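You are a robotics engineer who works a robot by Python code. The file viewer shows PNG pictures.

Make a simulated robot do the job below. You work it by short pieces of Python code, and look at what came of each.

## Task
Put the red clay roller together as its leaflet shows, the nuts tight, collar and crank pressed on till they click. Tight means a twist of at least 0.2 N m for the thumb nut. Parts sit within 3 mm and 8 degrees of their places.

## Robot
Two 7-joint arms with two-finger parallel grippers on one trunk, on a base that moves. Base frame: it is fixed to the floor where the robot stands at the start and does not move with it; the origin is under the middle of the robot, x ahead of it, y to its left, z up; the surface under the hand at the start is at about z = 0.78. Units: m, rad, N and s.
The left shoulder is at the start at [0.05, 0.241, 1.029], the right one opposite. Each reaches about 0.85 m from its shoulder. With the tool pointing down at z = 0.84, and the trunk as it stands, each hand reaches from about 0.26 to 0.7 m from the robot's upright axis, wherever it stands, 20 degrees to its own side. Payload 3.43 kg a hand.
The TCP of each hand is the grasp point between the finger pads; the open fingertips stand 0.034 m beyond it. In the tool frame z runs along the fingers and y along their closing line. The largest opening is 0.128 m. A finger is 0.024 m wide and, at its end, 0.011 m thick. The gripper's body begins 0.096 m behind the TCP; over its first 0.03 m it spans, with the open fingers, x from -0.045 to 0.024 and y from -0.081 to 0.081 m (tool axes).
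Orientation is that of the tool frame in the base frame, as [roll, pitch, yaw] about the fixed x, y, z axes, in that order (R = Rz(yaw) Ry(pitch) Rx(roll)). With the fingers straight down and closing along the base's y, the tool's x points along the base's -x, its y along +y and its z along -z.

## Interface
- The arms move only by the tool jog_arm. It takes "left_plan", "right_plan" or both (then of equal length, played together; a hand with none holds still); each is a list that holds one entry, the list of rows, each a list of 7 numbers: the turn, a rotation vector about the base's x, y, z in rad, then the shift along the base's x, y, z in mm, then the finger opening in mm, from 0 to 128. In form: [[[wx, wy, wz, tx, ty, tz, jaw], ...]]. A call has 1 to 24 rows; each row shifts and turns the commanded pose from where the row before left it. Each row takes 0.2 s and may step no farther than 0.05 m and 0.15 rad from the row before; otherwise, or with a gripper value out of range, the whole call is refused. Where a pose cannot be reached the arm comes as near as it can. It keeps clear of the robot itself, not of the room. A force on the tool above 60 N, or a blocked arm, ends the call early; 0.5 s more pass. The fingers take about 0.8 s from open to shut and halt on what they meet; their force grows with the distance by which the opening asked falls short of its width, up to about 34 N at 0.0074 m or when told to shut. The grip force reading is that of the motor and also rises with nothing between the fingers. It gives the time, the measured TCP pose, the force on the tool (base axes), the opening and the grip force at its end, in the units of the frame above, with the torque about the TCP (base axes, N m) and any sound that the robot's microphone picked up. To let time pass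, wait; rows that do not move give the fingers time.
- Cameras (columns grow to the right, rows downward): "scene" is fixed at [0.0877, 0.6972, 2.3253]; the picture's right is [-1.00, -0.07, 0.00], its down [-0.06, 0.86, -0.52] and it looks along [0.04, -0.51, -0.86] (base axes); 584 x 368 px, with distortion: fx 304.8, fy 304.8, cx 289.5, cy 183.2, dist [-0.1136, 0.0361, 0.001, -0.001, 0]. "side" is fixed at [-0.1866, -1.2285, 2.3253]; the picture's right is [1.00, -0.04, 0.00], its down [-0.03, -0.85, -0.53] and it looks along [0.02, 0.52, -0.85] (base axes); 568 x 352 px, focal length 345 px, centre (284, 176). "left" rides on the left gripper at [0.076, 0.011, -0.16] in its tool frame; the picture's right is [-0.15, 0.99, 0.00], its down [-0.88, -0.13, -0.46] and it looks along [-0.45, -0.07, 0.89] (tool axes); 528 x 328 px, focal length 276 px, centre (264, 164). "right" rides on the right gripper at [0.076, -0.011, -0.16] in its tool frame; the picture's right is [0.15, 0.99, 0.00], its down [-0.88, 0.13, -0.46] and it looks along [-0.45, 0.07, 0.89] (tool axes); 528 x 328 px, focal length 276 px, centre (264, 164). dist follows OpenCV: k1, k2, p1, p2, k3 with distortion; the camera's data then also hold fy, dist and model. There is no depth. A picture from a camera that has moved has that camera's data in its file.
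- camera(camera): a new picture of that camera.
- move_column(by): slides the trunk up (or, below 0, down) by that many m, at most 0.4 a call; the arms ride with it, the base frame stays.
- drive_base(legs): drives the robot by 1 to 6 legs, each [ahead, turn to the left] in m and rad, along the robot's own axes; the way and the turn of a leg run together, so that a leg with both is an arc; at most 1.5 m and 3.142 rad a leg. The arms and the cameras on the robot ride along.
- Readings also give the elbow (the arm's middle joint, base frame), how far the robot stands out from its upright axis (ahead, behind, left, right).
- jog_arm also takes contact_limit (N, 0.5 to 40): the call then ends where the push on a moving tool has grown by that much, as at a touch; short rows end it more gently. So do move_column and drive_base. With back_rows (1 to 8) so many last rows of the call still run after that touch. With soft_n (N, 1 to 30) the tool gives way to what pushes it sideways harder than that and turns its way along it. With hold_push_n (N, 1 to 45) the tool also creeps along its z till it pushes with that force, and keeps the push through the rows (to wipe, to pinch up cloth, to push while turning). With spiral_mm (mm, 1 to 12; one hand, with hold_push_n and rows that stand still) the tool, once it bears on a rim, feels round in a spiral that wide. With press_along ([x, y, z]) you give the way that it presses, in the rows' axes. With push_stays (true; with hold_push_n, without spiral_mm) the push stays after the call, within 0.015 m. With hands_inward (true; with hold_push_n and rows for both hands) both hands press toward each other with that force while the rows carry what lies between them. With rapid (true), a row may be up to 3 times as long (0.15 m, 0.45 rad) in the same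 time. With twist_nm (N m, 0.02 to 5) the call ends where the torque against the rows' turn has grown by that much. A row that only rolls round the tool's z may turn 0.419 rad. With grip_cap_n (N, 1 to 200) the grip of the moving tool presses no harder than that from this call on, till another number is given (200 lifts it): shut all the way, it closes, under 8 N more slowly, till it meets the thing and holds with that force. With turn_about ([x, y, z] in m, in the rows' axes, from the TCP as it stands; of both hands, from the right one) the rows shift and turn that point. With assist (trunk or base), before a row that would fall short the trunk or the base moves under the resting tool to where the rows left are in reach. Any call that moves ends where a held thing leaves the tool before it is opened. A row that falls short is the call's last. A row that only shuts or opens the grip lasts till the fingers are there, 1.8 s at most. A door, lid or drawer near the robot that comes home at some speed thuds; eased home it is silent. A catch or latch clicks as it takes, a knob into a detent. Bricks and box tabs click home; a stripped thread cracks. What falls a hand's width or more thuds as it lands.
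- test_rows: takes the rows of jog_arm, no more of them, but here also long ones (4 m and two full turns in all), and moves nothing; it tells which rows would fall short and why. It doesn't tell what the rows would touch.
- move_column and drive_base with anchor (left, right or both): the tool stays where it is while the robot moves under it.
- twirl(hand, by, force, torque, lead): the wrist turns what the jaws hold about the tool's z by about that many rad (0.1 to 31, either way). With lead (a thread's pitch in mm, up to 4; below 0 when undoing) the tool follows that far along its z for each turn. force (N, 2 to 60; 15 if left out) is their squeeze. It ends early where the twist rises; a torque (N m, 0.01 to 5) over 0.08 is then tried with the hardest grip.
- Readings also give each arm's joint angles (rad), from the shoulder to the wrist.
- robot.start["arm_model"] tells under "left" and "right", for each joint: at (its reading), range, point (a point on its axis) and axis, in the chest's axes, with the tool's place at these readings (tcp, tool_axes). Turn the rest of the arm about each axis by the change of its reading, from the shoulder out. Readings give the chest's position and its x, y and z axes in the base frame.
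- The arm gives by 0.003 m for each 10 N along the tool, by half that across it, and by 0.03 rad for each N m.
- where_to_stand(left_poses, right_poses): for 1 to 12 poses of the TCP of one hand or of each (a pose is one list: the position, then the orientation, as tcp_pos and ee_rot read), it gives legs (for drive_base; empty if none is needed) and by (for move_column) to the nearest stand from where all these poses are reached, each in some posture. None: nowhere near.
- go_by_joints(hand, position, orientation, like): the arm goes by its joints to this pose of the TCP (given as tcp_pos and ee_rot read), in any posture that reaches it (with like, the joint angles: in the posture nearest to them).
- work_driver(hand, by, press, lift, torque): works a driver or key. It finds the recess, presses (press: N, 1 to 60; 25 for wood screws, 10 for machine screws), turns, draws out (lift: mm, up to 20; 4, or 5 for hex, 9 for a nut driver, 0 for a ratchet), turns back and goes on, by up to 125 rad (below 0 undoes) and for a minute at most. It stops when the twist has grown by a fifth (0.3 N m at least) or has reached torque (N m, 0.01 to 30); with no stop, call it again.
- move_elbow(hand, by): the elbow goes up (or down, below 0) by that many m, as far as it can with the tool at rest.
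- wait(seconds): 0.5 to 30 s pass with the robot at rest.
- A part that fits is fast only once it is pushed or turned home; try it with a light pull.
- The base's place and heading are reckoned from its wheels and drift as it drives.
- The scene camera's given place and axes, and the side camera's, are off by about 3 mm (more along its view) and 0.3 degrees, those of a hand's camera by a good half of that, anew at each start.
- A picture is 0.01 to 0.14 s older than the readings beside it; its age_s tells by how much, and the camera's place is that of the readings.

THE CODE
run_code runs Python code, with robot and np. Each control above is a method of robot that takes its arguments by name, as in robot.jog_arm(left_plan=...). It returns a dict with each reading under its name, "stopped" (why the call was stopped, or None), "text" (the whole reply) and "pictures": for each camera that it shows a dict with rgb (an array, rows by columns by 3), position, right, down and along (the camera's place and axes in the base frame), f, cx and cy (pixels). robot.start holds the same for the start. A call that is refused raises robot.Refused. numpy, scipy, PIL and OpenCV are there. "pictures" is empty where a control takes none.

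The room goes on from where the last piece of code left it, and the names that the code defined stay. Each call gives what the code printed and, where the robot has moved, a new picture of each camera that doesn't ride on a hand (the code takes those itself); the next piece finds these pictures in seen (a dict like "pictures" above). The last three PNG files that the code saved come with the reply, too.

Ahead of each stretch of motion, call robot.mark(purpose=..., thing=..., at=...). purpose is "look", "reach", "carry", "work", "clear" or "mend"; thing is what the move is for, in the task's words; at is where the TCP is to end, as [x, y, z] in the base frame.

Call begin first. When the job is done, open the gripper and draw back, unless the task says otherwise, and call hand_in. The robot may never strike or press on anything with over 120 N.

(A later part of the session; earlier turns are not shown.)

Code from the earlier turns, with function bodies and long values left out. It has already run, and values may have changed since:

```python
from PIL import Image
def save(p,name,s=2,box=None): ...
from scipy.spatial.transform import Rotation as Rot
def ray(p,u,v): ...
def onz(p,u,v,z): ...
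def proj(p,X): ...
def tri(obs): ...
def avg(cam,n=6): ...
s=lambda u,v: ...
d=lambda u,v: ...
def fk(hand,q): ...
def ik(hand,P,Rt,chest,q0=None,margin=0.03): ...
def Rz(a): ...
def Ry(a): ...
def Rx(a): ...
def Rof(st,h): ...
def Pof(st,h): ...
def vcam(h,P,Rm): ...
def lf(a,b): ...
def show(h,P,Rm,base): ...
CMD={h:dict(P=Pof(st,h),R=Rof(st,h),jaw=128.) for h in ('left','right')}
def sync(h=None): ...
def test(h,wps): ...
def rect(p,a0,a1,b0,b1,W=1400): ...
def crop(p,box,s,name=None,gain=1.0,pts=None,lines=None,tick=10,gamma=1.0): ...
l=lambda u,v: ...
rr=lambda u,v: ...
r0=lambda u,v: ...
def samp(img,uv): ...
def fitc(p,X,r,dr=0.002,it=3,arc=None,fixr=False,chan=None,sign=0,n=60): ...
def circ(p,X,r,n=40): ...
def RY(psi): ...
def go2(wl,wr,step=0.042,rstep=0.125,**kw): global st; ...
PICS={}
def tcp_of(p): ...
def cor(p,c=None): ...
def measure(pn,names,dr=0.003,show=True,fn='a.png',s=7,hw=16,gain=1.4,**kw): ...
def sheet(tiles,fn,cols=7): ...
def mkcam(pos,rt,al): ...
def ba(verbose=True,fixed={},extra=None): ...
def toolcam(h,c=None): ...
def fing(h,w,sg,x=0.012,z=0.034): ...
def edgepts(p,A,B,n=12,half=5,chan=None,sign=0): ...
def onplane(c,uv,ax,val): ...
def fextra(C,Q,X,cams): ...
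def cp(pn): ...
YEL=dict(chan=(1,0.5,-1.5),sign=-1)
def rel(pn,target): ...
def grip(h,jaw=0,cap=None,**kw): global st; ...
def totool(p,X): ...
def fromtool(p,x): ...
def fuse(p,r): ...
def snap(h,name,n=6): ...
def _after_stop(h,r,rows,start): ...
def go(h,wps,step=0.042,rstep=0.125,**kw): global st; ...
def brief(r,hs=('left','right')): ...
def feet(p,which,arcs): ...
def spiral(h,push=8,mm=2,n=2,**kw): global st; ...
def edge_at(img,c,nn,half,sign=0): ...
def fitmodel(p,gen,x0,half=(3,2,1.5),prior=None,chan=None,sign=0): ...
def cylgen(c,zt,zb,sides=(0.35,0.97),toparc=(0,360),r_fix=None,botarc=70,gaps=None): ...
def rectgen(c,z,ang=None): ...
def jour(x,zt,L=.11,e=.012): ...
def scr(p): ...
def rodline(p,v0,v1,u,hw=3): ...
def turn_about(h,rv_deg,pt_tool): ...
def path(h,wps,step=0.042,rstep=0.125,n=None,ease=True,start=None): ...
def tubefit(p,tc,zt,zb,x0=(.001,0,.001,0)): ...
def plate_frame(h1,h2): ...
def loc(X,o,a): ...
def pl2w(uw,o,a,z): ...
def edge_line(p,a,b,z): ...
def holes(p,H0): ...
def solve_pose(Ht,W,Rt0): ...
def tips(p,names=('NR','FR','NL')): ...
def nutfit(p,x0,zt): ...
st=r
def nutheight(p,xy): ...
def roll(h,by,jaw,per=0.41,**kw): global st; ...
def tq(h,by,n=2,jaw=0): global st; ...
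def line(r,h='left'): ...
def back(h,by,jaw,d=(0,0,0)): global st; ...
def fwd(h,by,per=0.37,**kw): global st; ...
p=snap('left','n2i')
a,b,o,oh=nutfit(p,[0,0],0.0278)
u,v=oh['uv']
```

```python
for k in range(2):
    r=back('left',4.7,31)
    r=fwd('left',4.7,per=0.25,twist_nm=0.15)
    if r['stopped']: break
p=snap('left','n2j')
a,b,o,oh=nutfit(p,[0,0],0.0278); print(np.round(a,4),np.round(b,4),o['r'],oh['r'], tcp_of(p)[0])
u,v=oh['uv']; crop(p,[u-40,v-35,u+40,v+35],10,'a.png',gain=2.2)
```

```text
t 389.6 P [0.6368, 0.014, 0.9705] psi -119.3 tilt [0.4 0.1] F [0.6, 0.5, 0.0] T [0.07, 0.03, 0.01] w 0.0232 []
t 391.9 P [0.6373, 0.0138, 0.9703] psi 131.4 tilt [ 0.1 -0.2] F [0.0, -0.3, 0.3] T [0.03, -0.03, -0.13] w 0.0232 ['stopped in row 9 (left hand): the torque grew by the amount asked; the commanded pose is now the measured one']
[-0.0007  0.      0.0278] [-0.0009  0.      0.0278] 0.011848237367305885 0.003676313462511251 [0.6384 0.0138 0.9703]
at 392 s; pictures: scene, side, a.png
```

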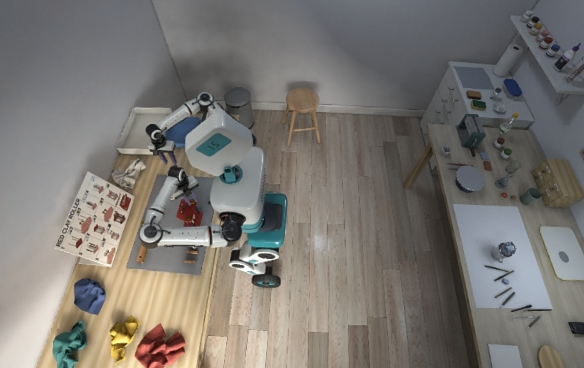

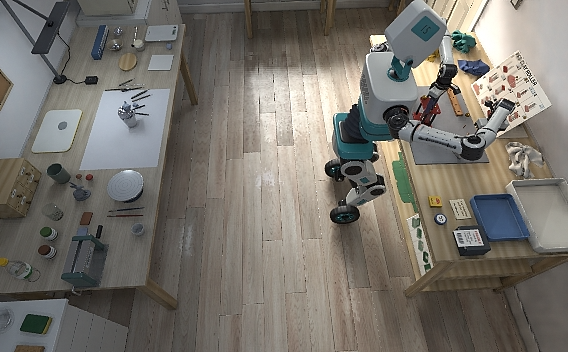

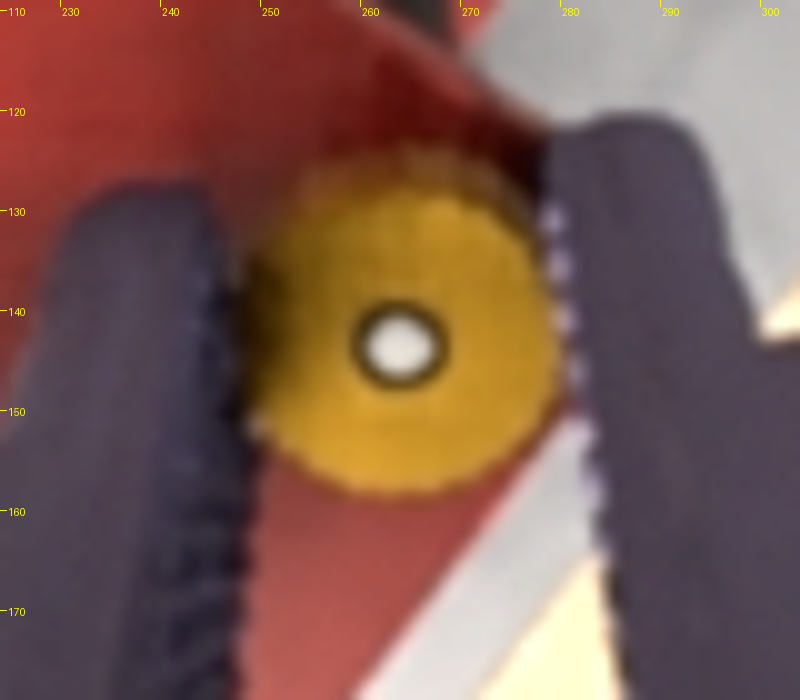

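```python
def tq(h,by,n=2):
    global st
    ax=np.array([0,0,-1.])
    r=robot.jog_arm(**{h+'_plan':[[list(ax*by/n)+[0,0,0,0]]*n]}); st=r
    CMD[h]['R']=Rot.from_rotvec(ax*by).as_matrix()@CMD[h]['R']; line(r,h)
    return r[h+'_ft_torque'][2]
for i in range(4):
    T=tq('left',0.12)
    if T>=0.3: break
```

```text
t 393.1 P [0.6373, 0.0137, 0.9703] psi 124.9 tilt [-0.1 -0.2] F [-0.8, -0.6, -2.7] T [-0.02, -0.02, 0.1] w 0.0232 []
t 393.8 P [0.6373, 0.0135, 0.9705] psi 118.2 tilt [ 0.  -0.2] F [-0.6, -0.1, 0.4] T [0.04, -0.01, 0.29] w 0.0234 []
t 395.0 P [0.6391, 0.0119, 0.9713] psi 111.1 tilt [ 0.1 -0.1] F [-0.4, 0.7, 3.5] T [-0.01, -0.05, 0.05] w 0.0234 []
t 395.7 P [0.639, 0.0117, 0.9712] psi 104.2 tilt [ 0.  -0.2] F [-0.2, 0.9, 0.3] T [-0.02, 0.0, 0.08] w 0.023 []
at 396 s; pictures: scene, side
```

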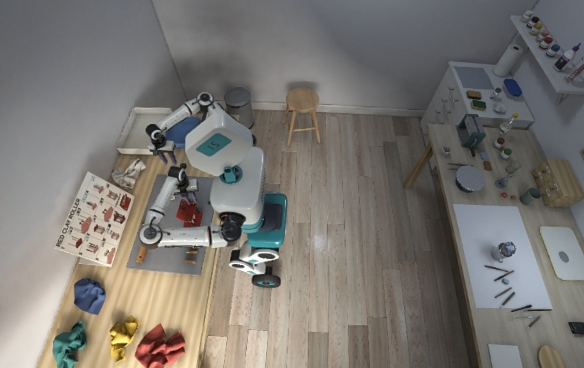

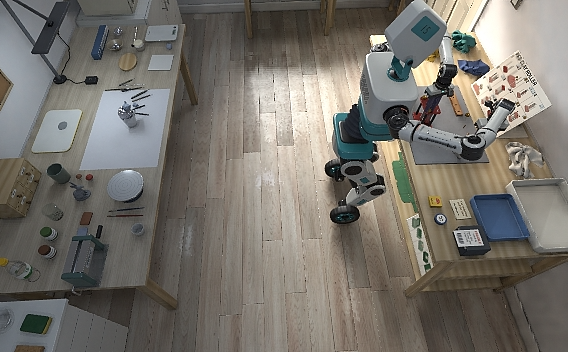

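```python
print(st['text'])
p=snap('left','n2k')
a,b,o,oh=nutfit(p,[0,0],0.0278); print(np.round(a,4),np.round(b,4),o['r'],oh['r'], tcp_of(p)[0])
u,v=oh['uv']; crop(p,[u-40,v-35,u+40,v+35],10,'a.png',gain=2.0)
for nm in ('n2j','n2k'):
    try: print(nm,{k:np.round(v,4) for k,v in tips(PICS[nm]).items()})
    except Exception as e: print(nm,e)
W=Image.new('RGB',(1056,1312))
for i,nm in enumerate(('n2j','n2k')):
    q=PICS[nm]; c=cor(q)
    pts=proj(c,np.array([[0.6391,0.1078,0.9436],[0.6386,0.014,0.9436],[0.6887,0.0136,0.9436],[0.6809,0.0466,0.9713],[0.6812,0.0748,0.9548]]))
    W.paste(crop(q,[0,0,528,328],2,pts=pts,tick=0),(0,656*i))
W.save('b.png')
```

```text
t: 395.7
left_tcp_pos: [0.639, 0.0117, 0.9712]
left_ee_rot: [3.141, -0.004, -1.323]
left_force: [-0.2, 0.9, 0.3]
left_ft_torque: [-0.02, 0.0, 0.08]
left_grip_width: 0.023
left_grip_force: 34.0
left_joint angles: [1.866, 0.297, -1.555, 2.016, -1.272, 1.539, 0.394]
left_elbow: [0.6654, 0.3132, 1.2102]
right_tcp_pos: [0.8184, -0.218, 0.9702]
right_ee_rot: [-3.141, -0.002, 1.568]
right_force: [0.4, -0.9, -0.2]
right_ft_torque: [0.06, 0.0, -0.04]
right_grip_width: 0.0416
right_grip_force: 0.1
right_joint angles: [1.951, 0.717, -1.841, 1.604, -1.288, 1.546, -0.726]
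right_elbow: [0.6018, -0.4293, 1.2073]
left joints allow a turn about the tool's z of: [3.316, -3.665]
trunk travel left (down, up): [-0.293, 0.108]
robot x, y, heading: [0.3179, -0.0001, -0.006]
stands out: [0.56, 0.28, 0.363, 0.5]
chest position: [0.3246, 0.0013, 1.1218]
chest axes: [[1.0, -0.0015, 0.0], [0.0015, 1.0, 0.0], [0.0, 0.0, 1.0]]
[-0.0012  0.      0.0278] [-0.0014  0.0001  0.0278] 0.011859462635459542 0.0036219128571783935 [0.6395 0.0119 0.9716]
n2j {'NR': array([0.638 , 0.014 , 0.9436]), 'FR': array([0.6886, 0.0136, 0.9436]), 'NL': array([0.6396, 0.108 , 0.9436])}
n2k {'NR': array([0.639 , 0.0132, 0.9436]), 'FR': array([0.6897, 0.0127, 0.9436]), 'NL': array([0.6397, 0.1079, 0.9436])}
at 396 s; pictures: a.png, b.png
```

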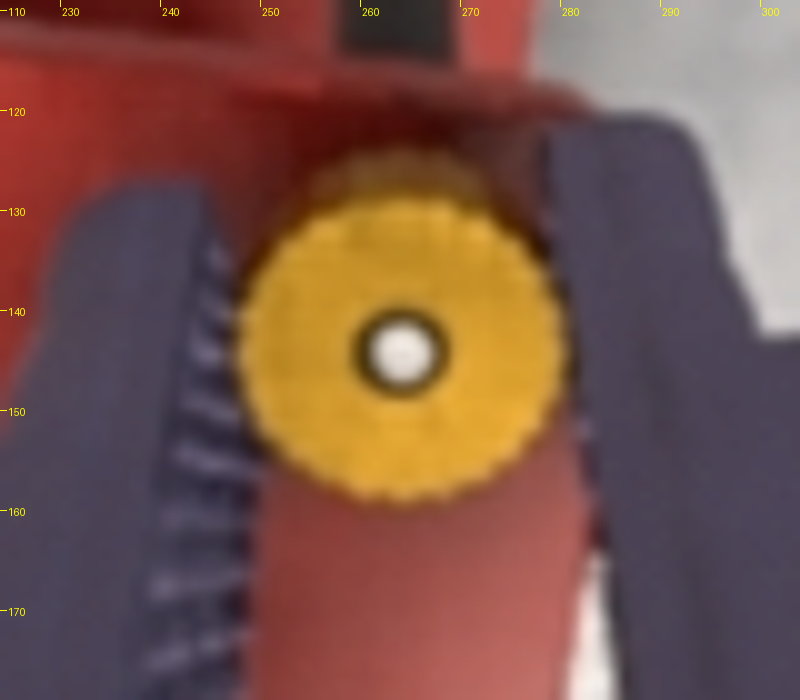

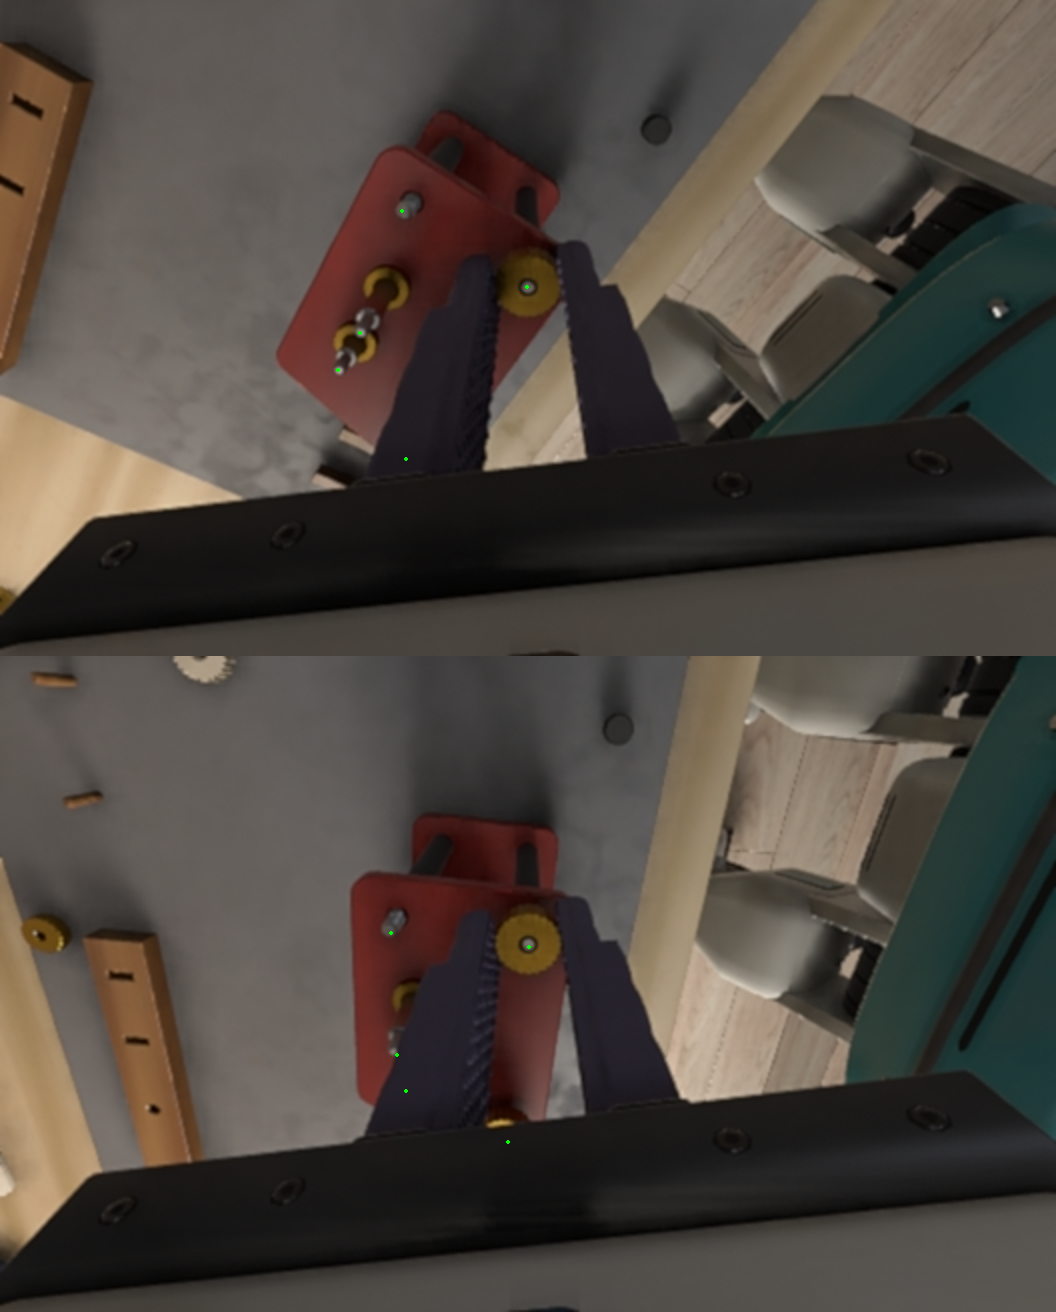

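```python
r=fwd('left',0.2,per=0.0201,twist_nm=0.24)
```

```text
t 399.1 P [0.6388, 0.0124, 0.9711] psi 93.3 tilt [-0.  -0.1] F [0.0, 0.1, 0.1] T [-0.01, -0.01, 0.33] w 0.023 []
at 399 s; pictures: scene, side
```

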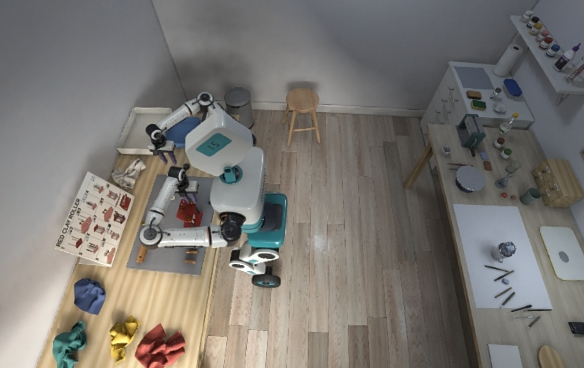

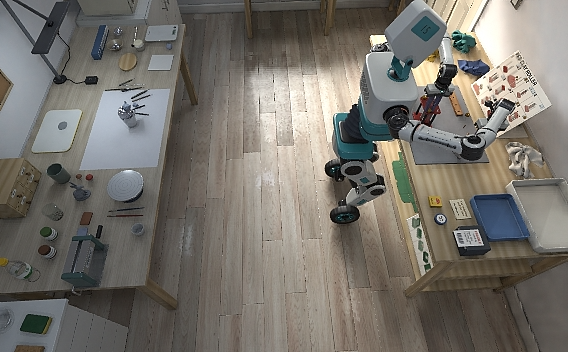

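```python
p=snap('left','n2l')
for nm in ('n2k','n2l'):
    c=cor(PICS[nm]); 
    o=fitc(c,[0.940,0.098,0.8016],.0119,dr=.003,**YEL); oh=fitc(c,o['X'],.003,dr=.0016,chan=(1,1,0),sign=1,it=4); print(nm,np.round(o['X'],4),o['r'],np.round(oh['X'],4))
Image.fromarray(p['rgb'].astype(np.uint8)).resize((1056,656),Image.BICUBIC).save('b.png')
CMD['left']['P']=np.array([0.6386,0.0135,0.9705]); 
for psi in (130,160,180):
    print(psi); test('left',[((0.6386,0.0135,1.02),RY(95),36),((0.80,0.05,1.0),RY((95+psi)/2),36),((0.94,0.098,0.87),RY(psi),36),((0.94,0.098,0.828),RY(psi),36),((0.93,0.09,0.93),RY(psi),0),((0.76,0.02,1.02),RY(210),0),((0.6887,0.0136,0.995),RY(240),0),((0.6887,0.0136,0.972),RY(240),0),((0.6887,0.0136,0.972),RY(120),0),((0.6887,0.0136,0.972),RY(0),0),((0.6887,0.0136,0.972),RY(-30),0)])
```

```text
n2k [0.9409 0.0958 0.8016] 0.01204811409504885 [0.9425 0.0965 0.8016]
n2l [0.9388 0.0966 0.8016] 0.011915269095373942 [0.9408 0.0972 0.8016]
130
every row is in reach
160
every row is in reach
180
every row is in reach
at 399 s; pictures: scene, side, b.png
```

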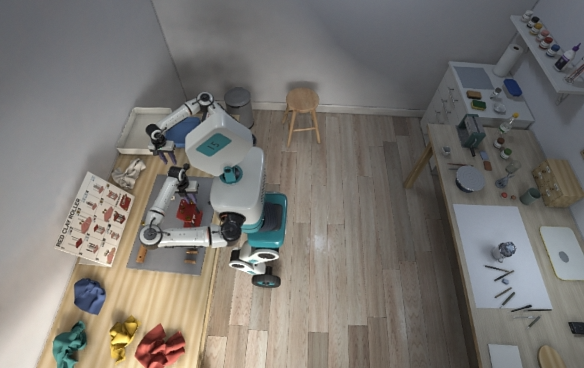

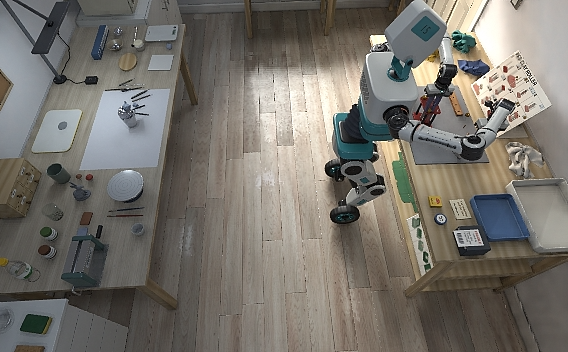

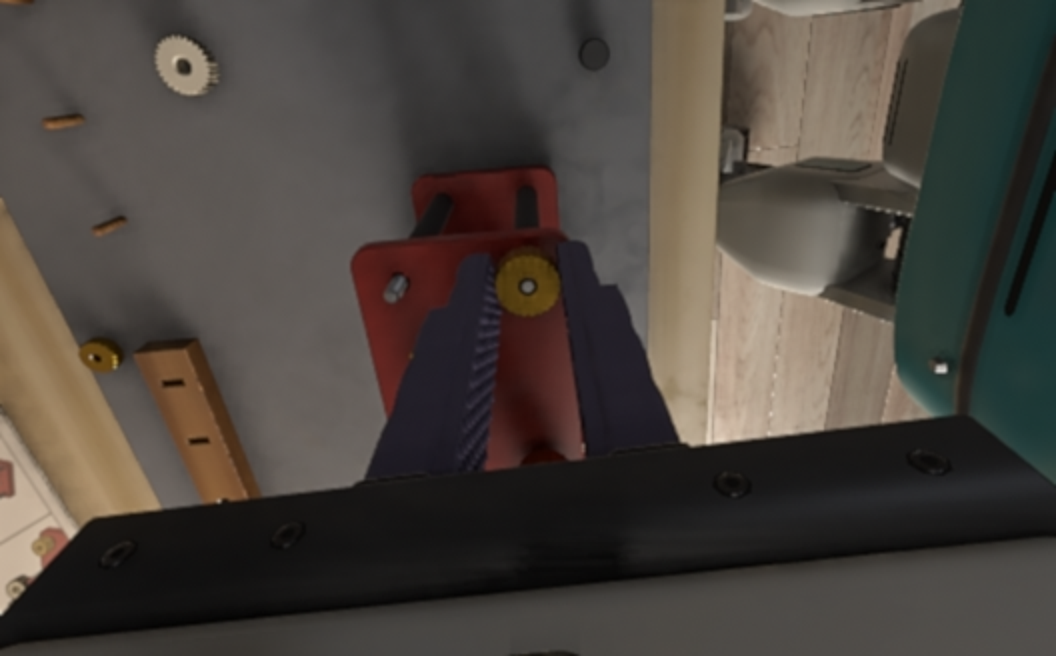

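```python
robot.mark(purpose='clear',thing='second thumb nut',at=[0.6386,0.0135,1.0])
r=go('left',[(None,None,36,3),((0.6386,0.0135,1.005),None,36,2)])
robot.mark(purpose='reach',thing='third thumb nut',at=[0.941,0.097,0.829])
r=go('left',[((0.67,0.015,1.03),RY(102),36,2),((0.80,0.05,1.015),RY(126),36,4),((0.91,0.088,0.94),RY(148),36,4),((0.941,0.097,0.885),RY(158),36,2),((0.941,0.097,0.862),RY(160),36,2)])
p=snap('left','n3a')
c=cor(p)
o=fitc(c,[0.941,0.097,0.8016],.0119,dr=.003,**YEL); oh=fitc(c,o['X'],.003,dr=.0016,chan=(1,1,0),sign=1,it=4); print(np.round(o['X'],4),o['r'],np.round(oh['X'],4),totool(p,oh['X']),tcp_of(p)[0])
Image.fromarray(p['rgb'].astype(np.uint8)).resize((1056,656),Image.BICUBIC).save('b.png')
u,v=o['uv']; crop(p,[u-40,v-35,u+40,v+35],10,'a.png',gain=1.3,pts=[oh['uv']])
```

```text
t 400.9 stopped: None
  left P [0.6384, 0.014, 1.0051] rpy [-3.141, -0.001, -1.53] F [0.2, -0.2, 0.5] T [0.0, 0.0, -0.04] w 0.0362 g 0.0
  > left joints allow a turn about the tool's z of: [3.142, -3.84]
  err mm [-0.2  0.5  0.1] deg [-0.06 -0.04 -0.06]
t 404.1 stopped: None
  left P [0.942, 0.0961, 0.8613] rpy [3.135, 0.001, -0.348] F [0.1, -0.4, 0.0] T [0.03, 0.01, 0.01] w 0.0362 g 0.0
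  > left joints allow a turn about the tool's z of: [3.142, -2.793]
  err mm [ 1.  -0.9 -0.7] deg [-0.34  0.18  0.06]
[0.9406 0.0978 0.8016] 0.011904051038954753 [0.9404 0.098  0.8016] [-0.002  -0.0013  0.06  ] [0.9421 0.0965 0.8616]
at 404 s; pictures: scene, side, b.png, a.png
```

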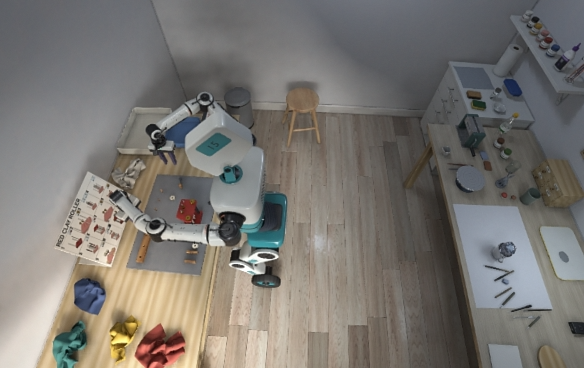

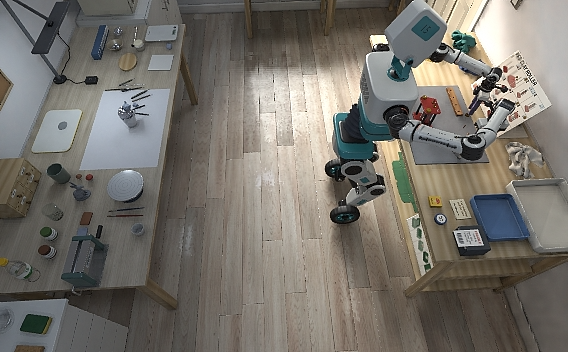

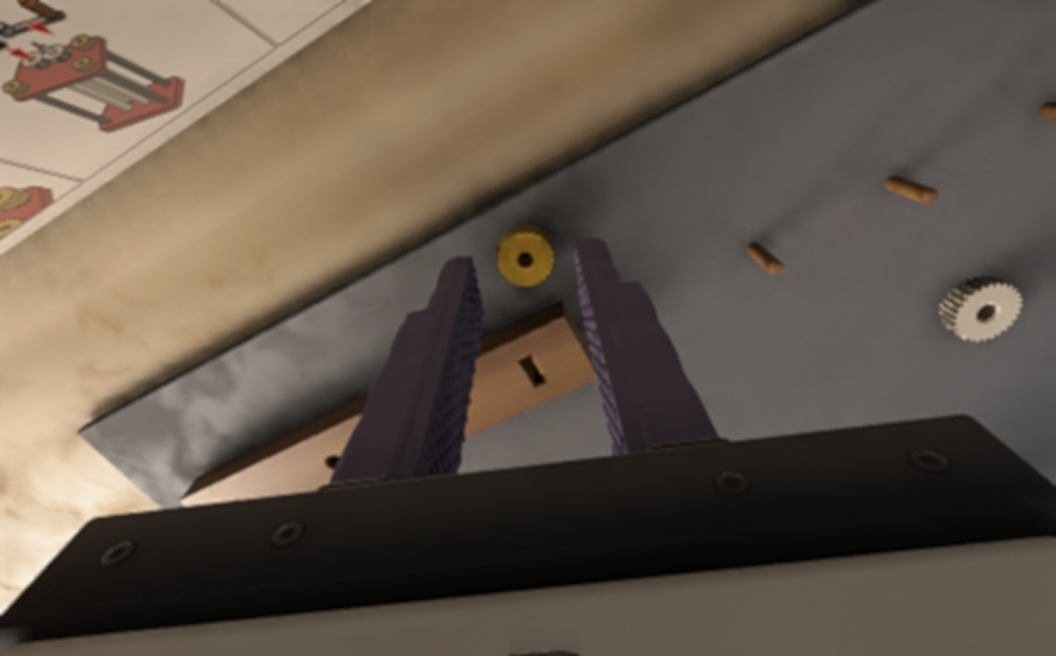

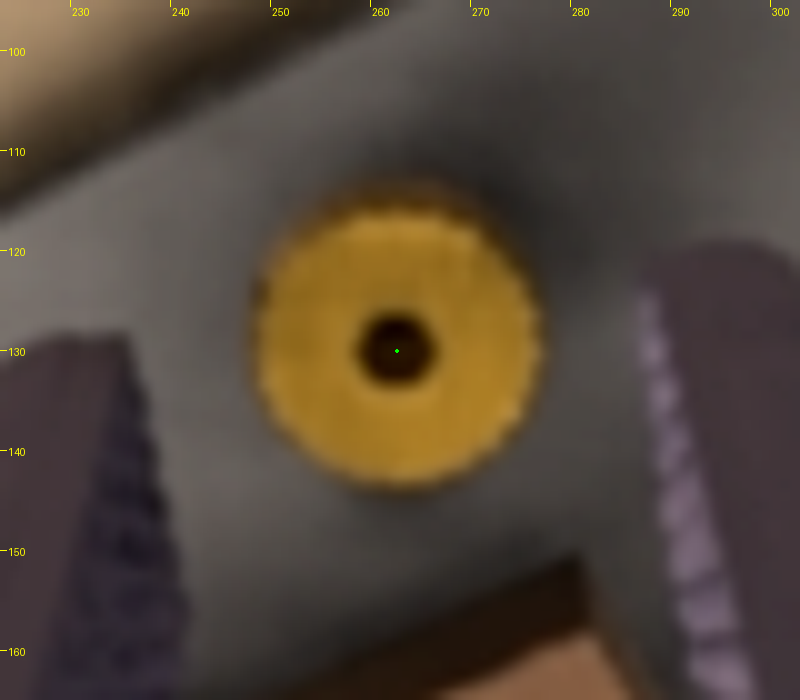

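```python
r=go('left',[((0.9396,0.0988,0.8303),RY(160),36,3)])
r=grip('left',0)
p=snap('left','n3b')
zt3=totool(p,np.array([0.9404,0.098,0.8016]))[2]
a,b,o,oh=nutfit(p,[0,0],zt3); print(zt3,np.round(a,4),np.round(b,4),o['r'],oh['r'], tcp_of(p)[0])
u,v=oh['uv']; crop(p,[u-40,v-35,u+40,v+35],10,'a.png',gain=1.5)
```

```text
t 405.1 stopped: None
  left P [0.9381, 0.097, 0.8285] rpy [3.135, 0.001, -0.348] F [0.1, -0.3, -0.9] T [0.01, 0.01, 0.0] w 0.0362 g 0.1
  > left joints allow a turn about the tool's z of: [3.142, -2.793]
  err mm [-1.5 -1.8 -1.8] deg [-0.34  0.18  0.06]
t 405.6 stopped: None
  left P [0.9393, 0.098, 0.83] rpy [3.137, -0.008, -0.348] F [-0.03, 0.06, 0.17] T [0.04, 0.01, -0.01] w 0.023 g 34.0
  > left joints allow a turn about the tool's z of: [3.142, -2.793]
0.028761770074854042 [ 0.0013 -0.0003  0.0288] [ 0.0008 -0.      0.0288] 0.012156280502094989 0.0032260485861874987 [0.9395 0.0976 0.8304]
at 406 s; pictures: scene, side, a.png
```

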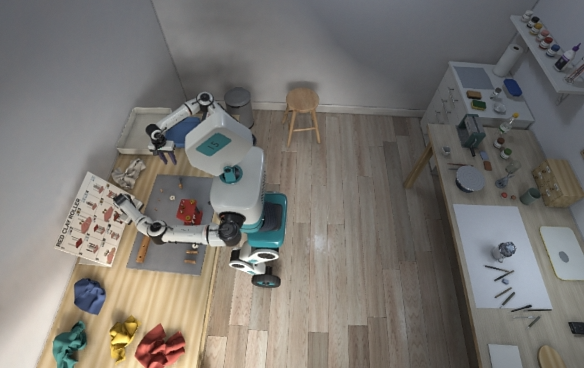

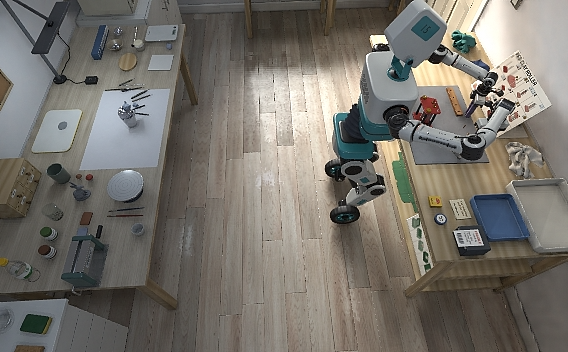

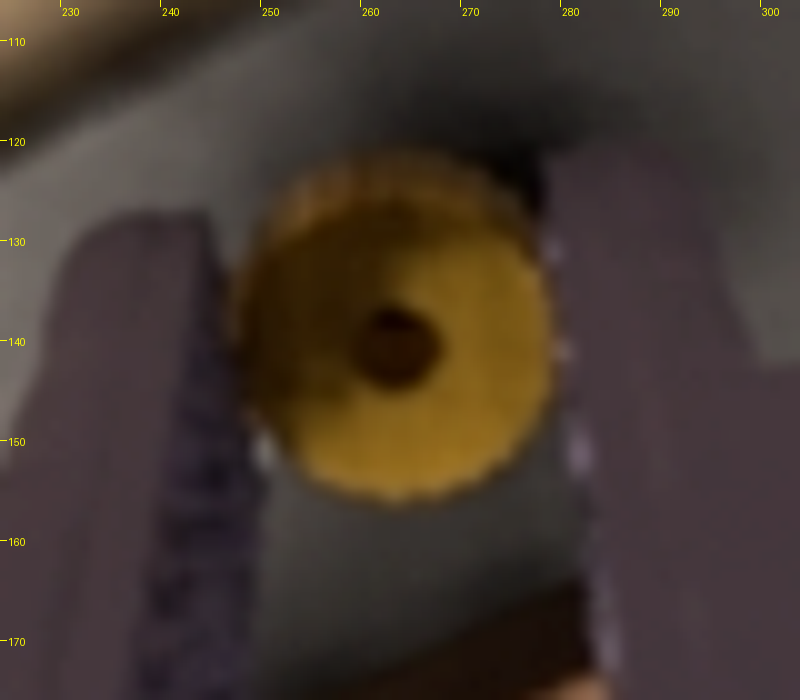

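```python
robot.mark(purpose='carry',thing='third thumb nut',at=[0.6883,0.0129,0.976])
r=go('left',[((0.938,0.097,0.875),RY(162),0,2),((0.88,0.07,0.96),RY(183),0,3),((0.77,0.025,1.02),RY(211),0,4),((0.70,0.0125,1.018),RY(232),0,3),((0.6883,0.0129,1.008),RY(240),0,2),((0.6883,0.0129,0.994),RY(240),0,2)])
p=snap('left','n3c')
a,b,o,oh=nutfit(p,[0.0008,0],zt3); print(np.round(a,4),np.round(b,4),o['r'],oh['r'], tcp_of(p))
T=tips(p,('NR','NL')); print(T)
c=cor(p)
for nm,X,rr in (('red',(0.6809,0.0466,0.9713),.002),('plain',(0.6812,0.0748,0.9548),.002)):
    o2=fitc(c,X,rr,dr=.0012,chan=(1,1,1),sign=-1,it=4); print(nm,o2 and (np.round(o2['X'],4),o2['r']))
Image.fromarray(p['rgb'].astype(np.uint8)).resize((1056,656),Image.BICUBIC).save('b.png')
u,v=oh['uv']; crop(p,[u-90,v-70,u+40,v+25],8,'a.png',gain=1.5,lines=[proj(c,circ(np.array([0.6887,0.0136,0.930]),0.003))] if False else None)
```

```text
t 409.2 stopped: None
  left P [0.687, 0.0118, 0.9934] rpy [-3.137, -0.004, 1.048] F [-0.4, -0.1, -0.8] T [0.0, -0.01, 0.01] w 0.0231 g 34.8
  > left joints allow a turn about the tool's z of: [5.585, -1.222]
  err mm [-1.3 -1.1 -0.6] deg [0.33 0.11 0.05]
[0.0011 0.0002 0.0288] [ 0.0011 -0.      0.0288] 0.011676365477310192 0.0032368540694561183 (array([0.6874, 0.0122, 0.9927]), array([[ 0.4983,  0.867 , -0.0019],
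       [ 0.867 , -0.4983,  0.0059],
       [ 0.0041, -0.0046, -1.    ]]))
{'NR': array([0.639 , 0.014 , 0.9436]), 'NL': array([0.6383, 0.1073, 0.9436])}
red (array([0.6805, 0.0464, 0.9713]), np.float64(0.0015604848550064064))
plain (array([0.6805, 0.0743, 0.9548]), np.float64(0.0014873698734155889))
at 409 s; pictures: scene, side, b.png, a.png
```

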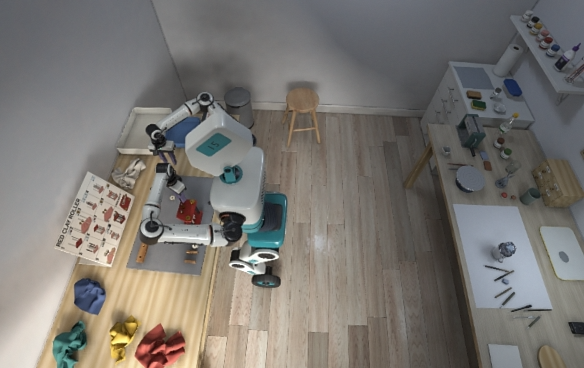

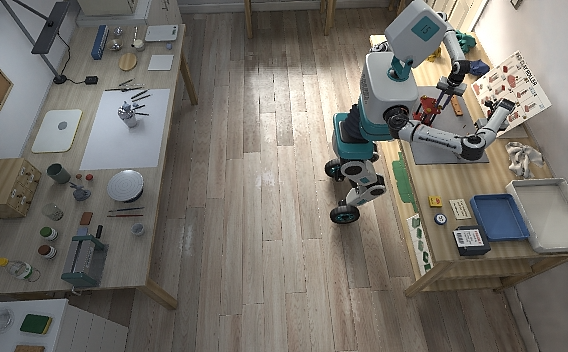

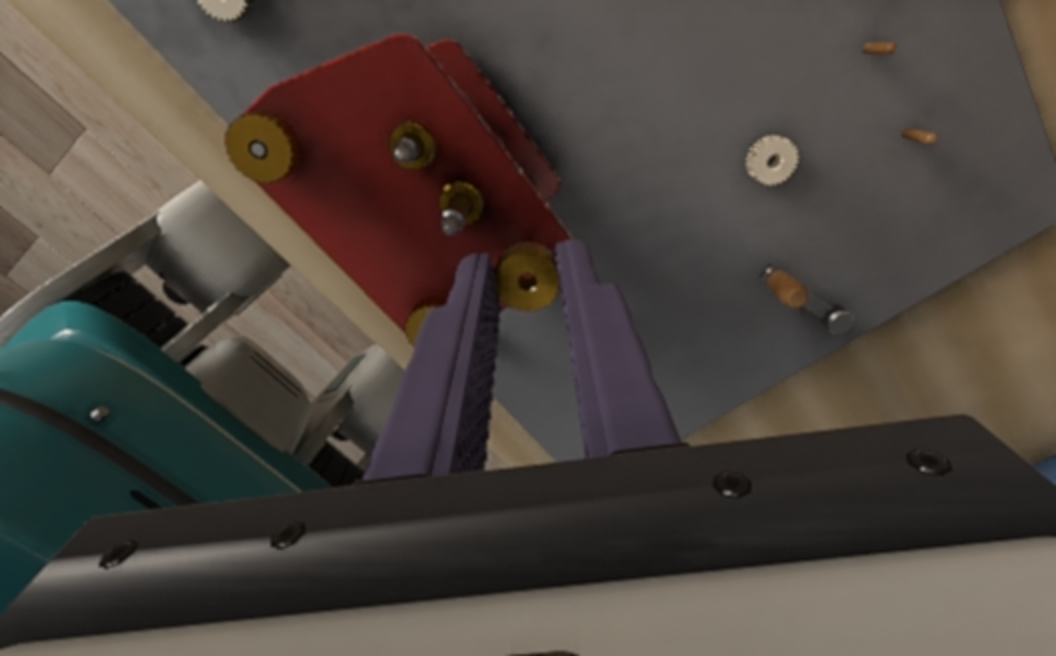

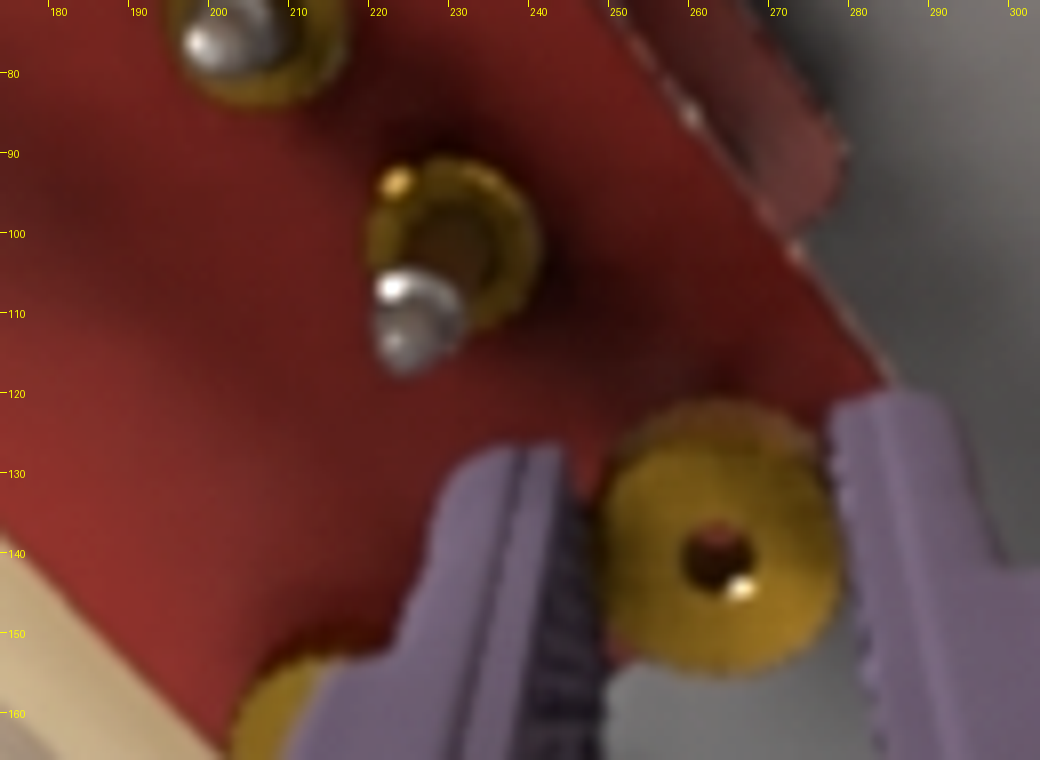

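```python
r=go('left',[((0.6887,0.0128,0.988),RY(240),0,2),((0.6887,0.0128,0.972),RY(240),0,8)],contact_limit=2.5)
p=snap('left','n3d')
a,b,o,oh=nutfit(p,[0.001,0],zt3); print(np.round(a,4),np.round(b,4),o['r'],oh['r'], tcp_of(p)[0])
u,v=oh['uv']; crop(p,[u-70,v-55,u+40,v+25],9,'a.png',gain=1.8)
```

```text
t 410.9 stopped: stopped in row 6 (left hand): the force on the tool changed by as much as was asked; the commanded pose now lies on the row's line, as far along as the tool got
  left P [0.6889, 0.0126, 0.9833] rpy [-3.137, -0.004, 1.048] F [-0.9, 0.0, -0.9] T [0.02, 0.01, 0.0] w 0.0231 g 34.4
  > left joints allow a turn about the tool's z of: [5.585, -1.222]
  err mm [ 0.2 -0.2  0. ] deg [0.33 0.11 0.05]
[0.001  0.0001 0.0288] [ 0.001  -0.      0.0288] 0.011705249677167445 0.003299772115185402 [0.6891 0.0125 0.9835]
at 411 s; pictures: scene, side, a.png
```

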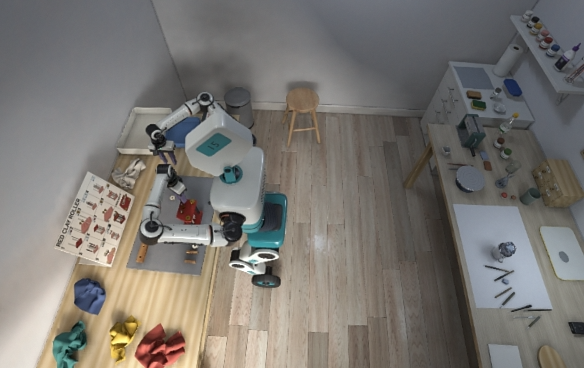

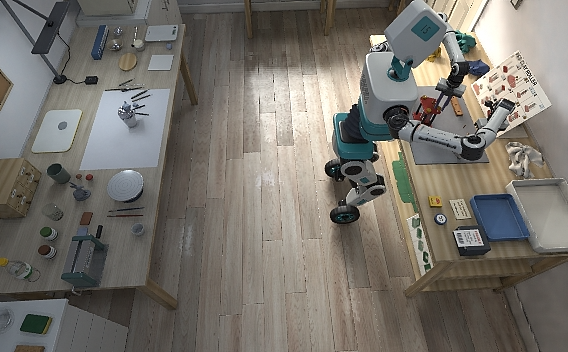

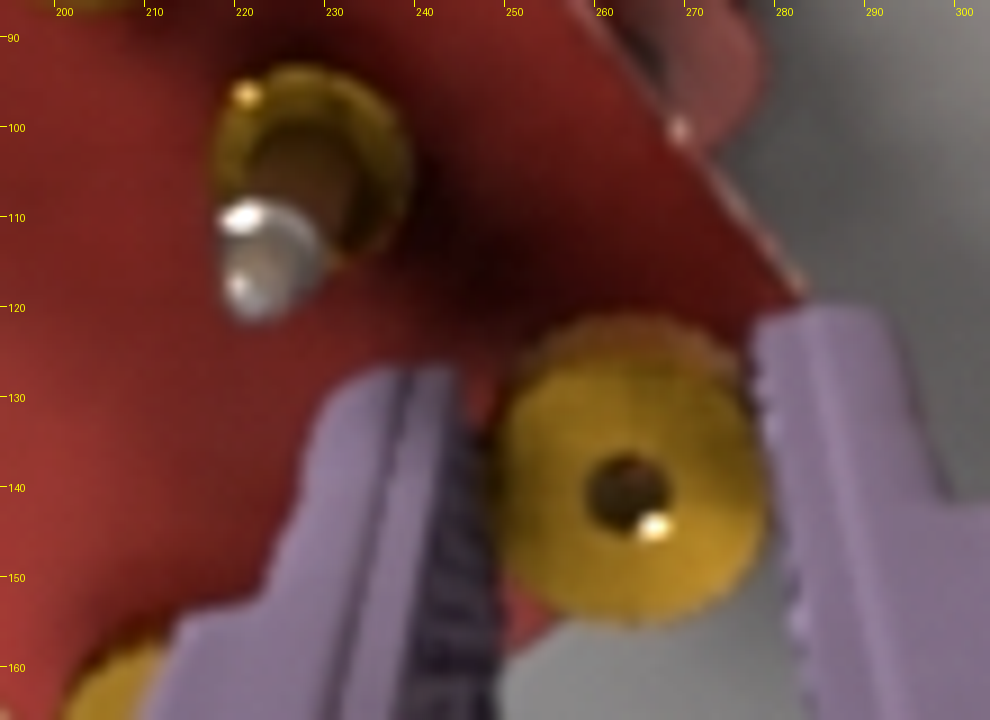

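```python
def refs(p):
    c=cor(p); out={}
    for nm,X,rr,kw in (('redtip',(0.6809,0.0466,0.9713),.002,dict(dr=.0012,chan=(1,1,1),sign=-1)),('plaintip',(0.6812,0.0748,0.9548),.002,dict(dr=.0012,chan=(1,1,1),sign=-1)),
                     ('redbush',(0.6809,0.0466,0.936),.0084,dict(dr=.0015,**YEL)),('plainbush',(0.6812,0.0748,0.936),.0084,dict(dr=.0015,**YEL)),('NL',(0.6391,0.1078,0.9436),.0021,dict(dr=.0014,chan=(1,1,1),sign=-1))):
        o2=fitc(c,X,rr,it=4,**kw)
        if o2: out[nm]=np.round((o2['X']-X)[:2]*1000,2),round(o2['r']*1000,1)
    return out
for nm in ('n3c','n3d'):
    p=PICS[nm]; print(nm,refs(p)); print('   nut bottom',np.round((fromtool(p,[0.001,0,0.042])-[0.6887,0.0136,0.9436])*1000,2))
```

```text
n3c {'redtip': (array([-0.39, -0.18]), np.float64(1.6)), 'plaintip': (array([-0.69, -0.49]), np.float64(1.5)), 'redbush': (array([-0.19, -0.42]), np.float64(8.6)), 'plainbush': (array([-0.67, -1.22]), np.float64(8.2)), 'NL': (array([-0.77, -0.55]), np.float64(2.1))}
   nut bottom [-0.91 -0.32  7.07]
n3d {'redtip': (array([1.45, 0.5 ]), np.float64(1.5)), 'plaintip': (array([ 0.43, -0.08]), np.float64(1.4)), 'redbush': (array([1.2 , 0.13]), np.float64(8.7)), 'plainbush': (array([ 0.8 , -0.43]), np.float64(8.4)), 'NL': (array([ 0.81, -0.1 ]), np.float64(2.1))}
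   nut bottom [ 0.83  0.03 -2.08]
at 411 s; pictures: none, as the robot has not moved
```

```python
robot.mark(purpose='work',thing='third thumb nut',at=[0.6887,0.0136,0.973])
off=list(CMD['left']['R']@[0.001,0,0])
try:
    r=fwd('left',4.7,per=0.3,twist_nm=0.15,hold_push_n=3,turn_about=off); by=4.7
except robot.Refused as e:
    print('refused',e)
    r=fwd('left',3.55,per=0.149,twist_nm=0.15,hold_push_n=3,turn_about=off); by=3.55
p=snap('left','n3e')
a,b,o,oh=nutfit(p,[0.001,0],zt3); print(np.round(a,4),np.round(b,4),o['r'],oh['r'], tcp_of(p)[0])
u,v=oh['uv']; crop(p,[u-55,v-45,u+55,v+35],9,'a.png',gain=1.8)
Image.fromarray(p['rgb'].astype(np.uint8)).resize((1056,656),Image.BICUBIC).save('b.png')
```

```text
t 414.6 P [0.6904, 0.012, 0.9753] psi -29.3 tilt [-0.4  0. ] F [-3.3, -0.8, 2.3] T [-0.02, 0.09, 0.05] w 0.0231 []
[0.0016 0.0002 0.0288] [0.0008 0.0004 0.0288] 0.01156807992977362 0.003099242284919279 [0.69   0.0127 0.9754]
at 415 s; pictures: scene, side, a.png, b.png
```

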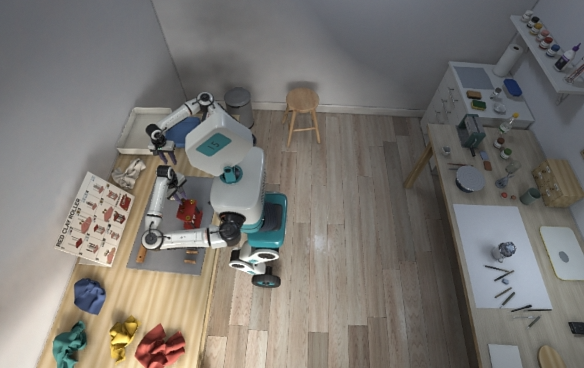

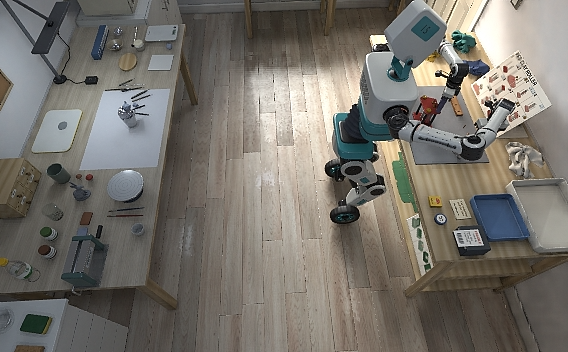

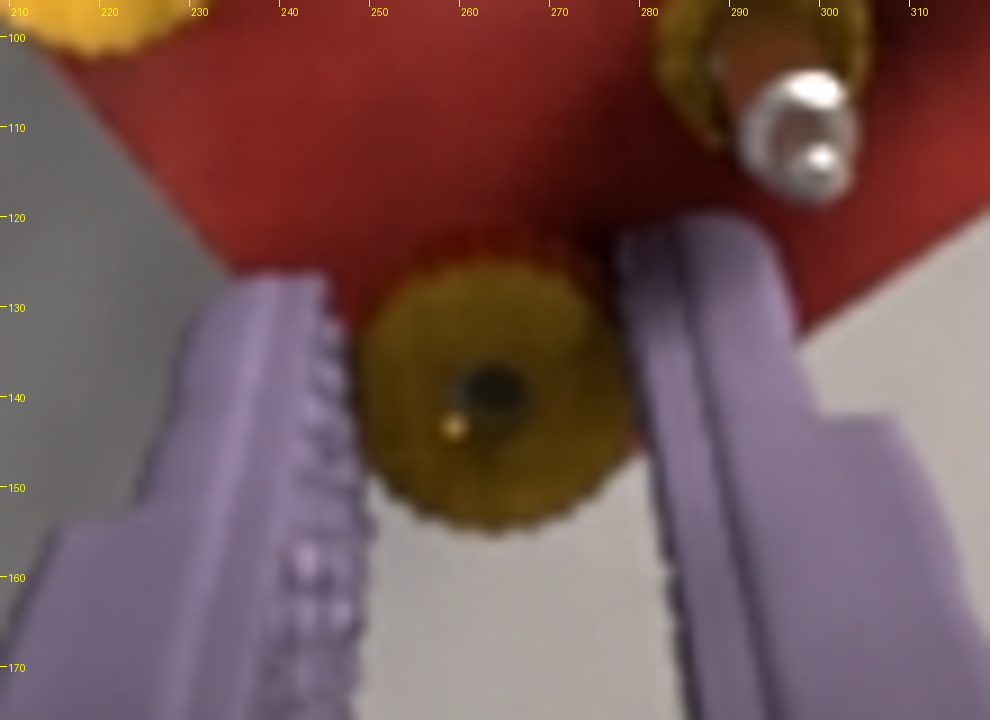

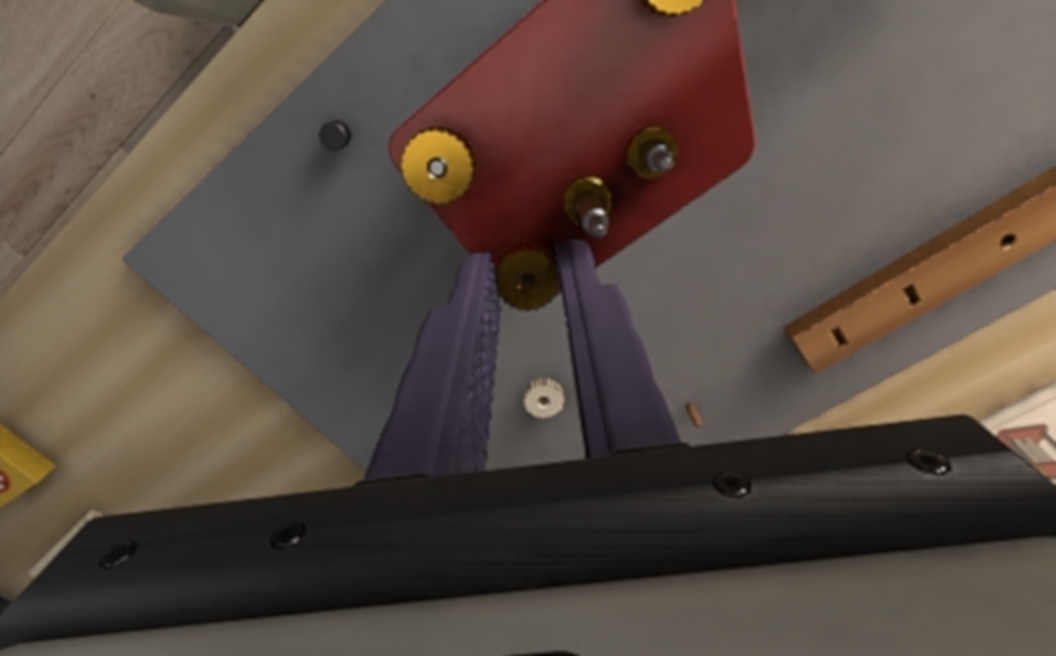

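```python
def back2(h,by,jaw,d=(0,0,0)):
    global st
    n=int(np.ceil(by/0.41)); ax=np.array([0,0,-1.])
    rows=[[0,0,0,0,0,0,jaw]]
    if np.any(d): rows.append([0,0,0]+list(d)+[jaw])
    rows+=[list(-ax*by/n)+[0,0,0,jaw]]*n+[[0,0,0,0,0,0,0]]
    r=robot.jog_arm(**{h+'_plan':[rows]}); st=r
    CMD[h]['R']=Rot.from_rotvec(-ax*by).as_matrix()@CMD[h]['R']; CMD[h]['jaw']=0
    line(r,h); return r
r=back2('left',4.7,27.5,d=(-1.4,0.2,-1.2))
p=snap('left','n3f',3); print(refs(p), tcp_of(p)[0], nutfit(p,[0,0],0.027)[:2])
r=fwd('left',4.7,per=0.37,twist_nm=0.15)
p=snap('left','n3g')
a,b,o,oh=nutfit(p,[0.0,0],0.028); print(np.round(a,4),np.round(b,4),o['r'],oh['r'], tcp_of(p)[0]); print(refs(p))
u,v=oh['uv']; crop(p,[u-55,v-45,u+55,v+35],9,'a.png',gain=1.8)
```

```text
t 418.7 P [0.6878, 0.0135, 0.9731] psi -119.8 tilt [0.2 0.1] F [-1.1, 0.5, 0.6] T [-0.02, 0.0, 0.0] w 0.0231 []
{'redtip': (array([ 0.87, -0.05]), np.float64(1.4)), 'plaintip': (array([ 0.05, -0.27]), np.float64(1.6)), 'redbush': (array([ 0.92, -0.27]), np.float64(8.7)), 'plainbush': (array([ 0.67, -0.87]), np.float64(8.2)), 'NL': (array([ 0.29, -0.18]), np.float64(2.1))} [0.6886 0.0136 0.9732] (array([-0.0006, -0.    ,  0.027 ]), array([-0.0005, -0.    ,  0.027 ]))
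t 422.0 P [0.6879, 0.014, 0.972] psi -29.7 tilt [-0.5  0.2] F [-2.3, -1.5, -0.1] T [-0.14, 0.08, 0.0] w 0.0231 []
[-0.0004 -0.      0.028 ] [-0.0008  0.0004  0.028 ] 0.011743733466211582 0.0031043320177214593 [0.6881 0.0143 0.9722]
{'redtip': (array([0.08, 1.18]), np.float64(2.0)), 'plaintip': (array([-0.05,  0.56]), np.float64(1.8)), 'redbush': (array([-0.63,  1.01]), np.float64(8.5)), 'plainbush': (array([-0.32,  0.43]), np.float64(8.9))}
at 422 s; pictures: scene, side, a.png
```

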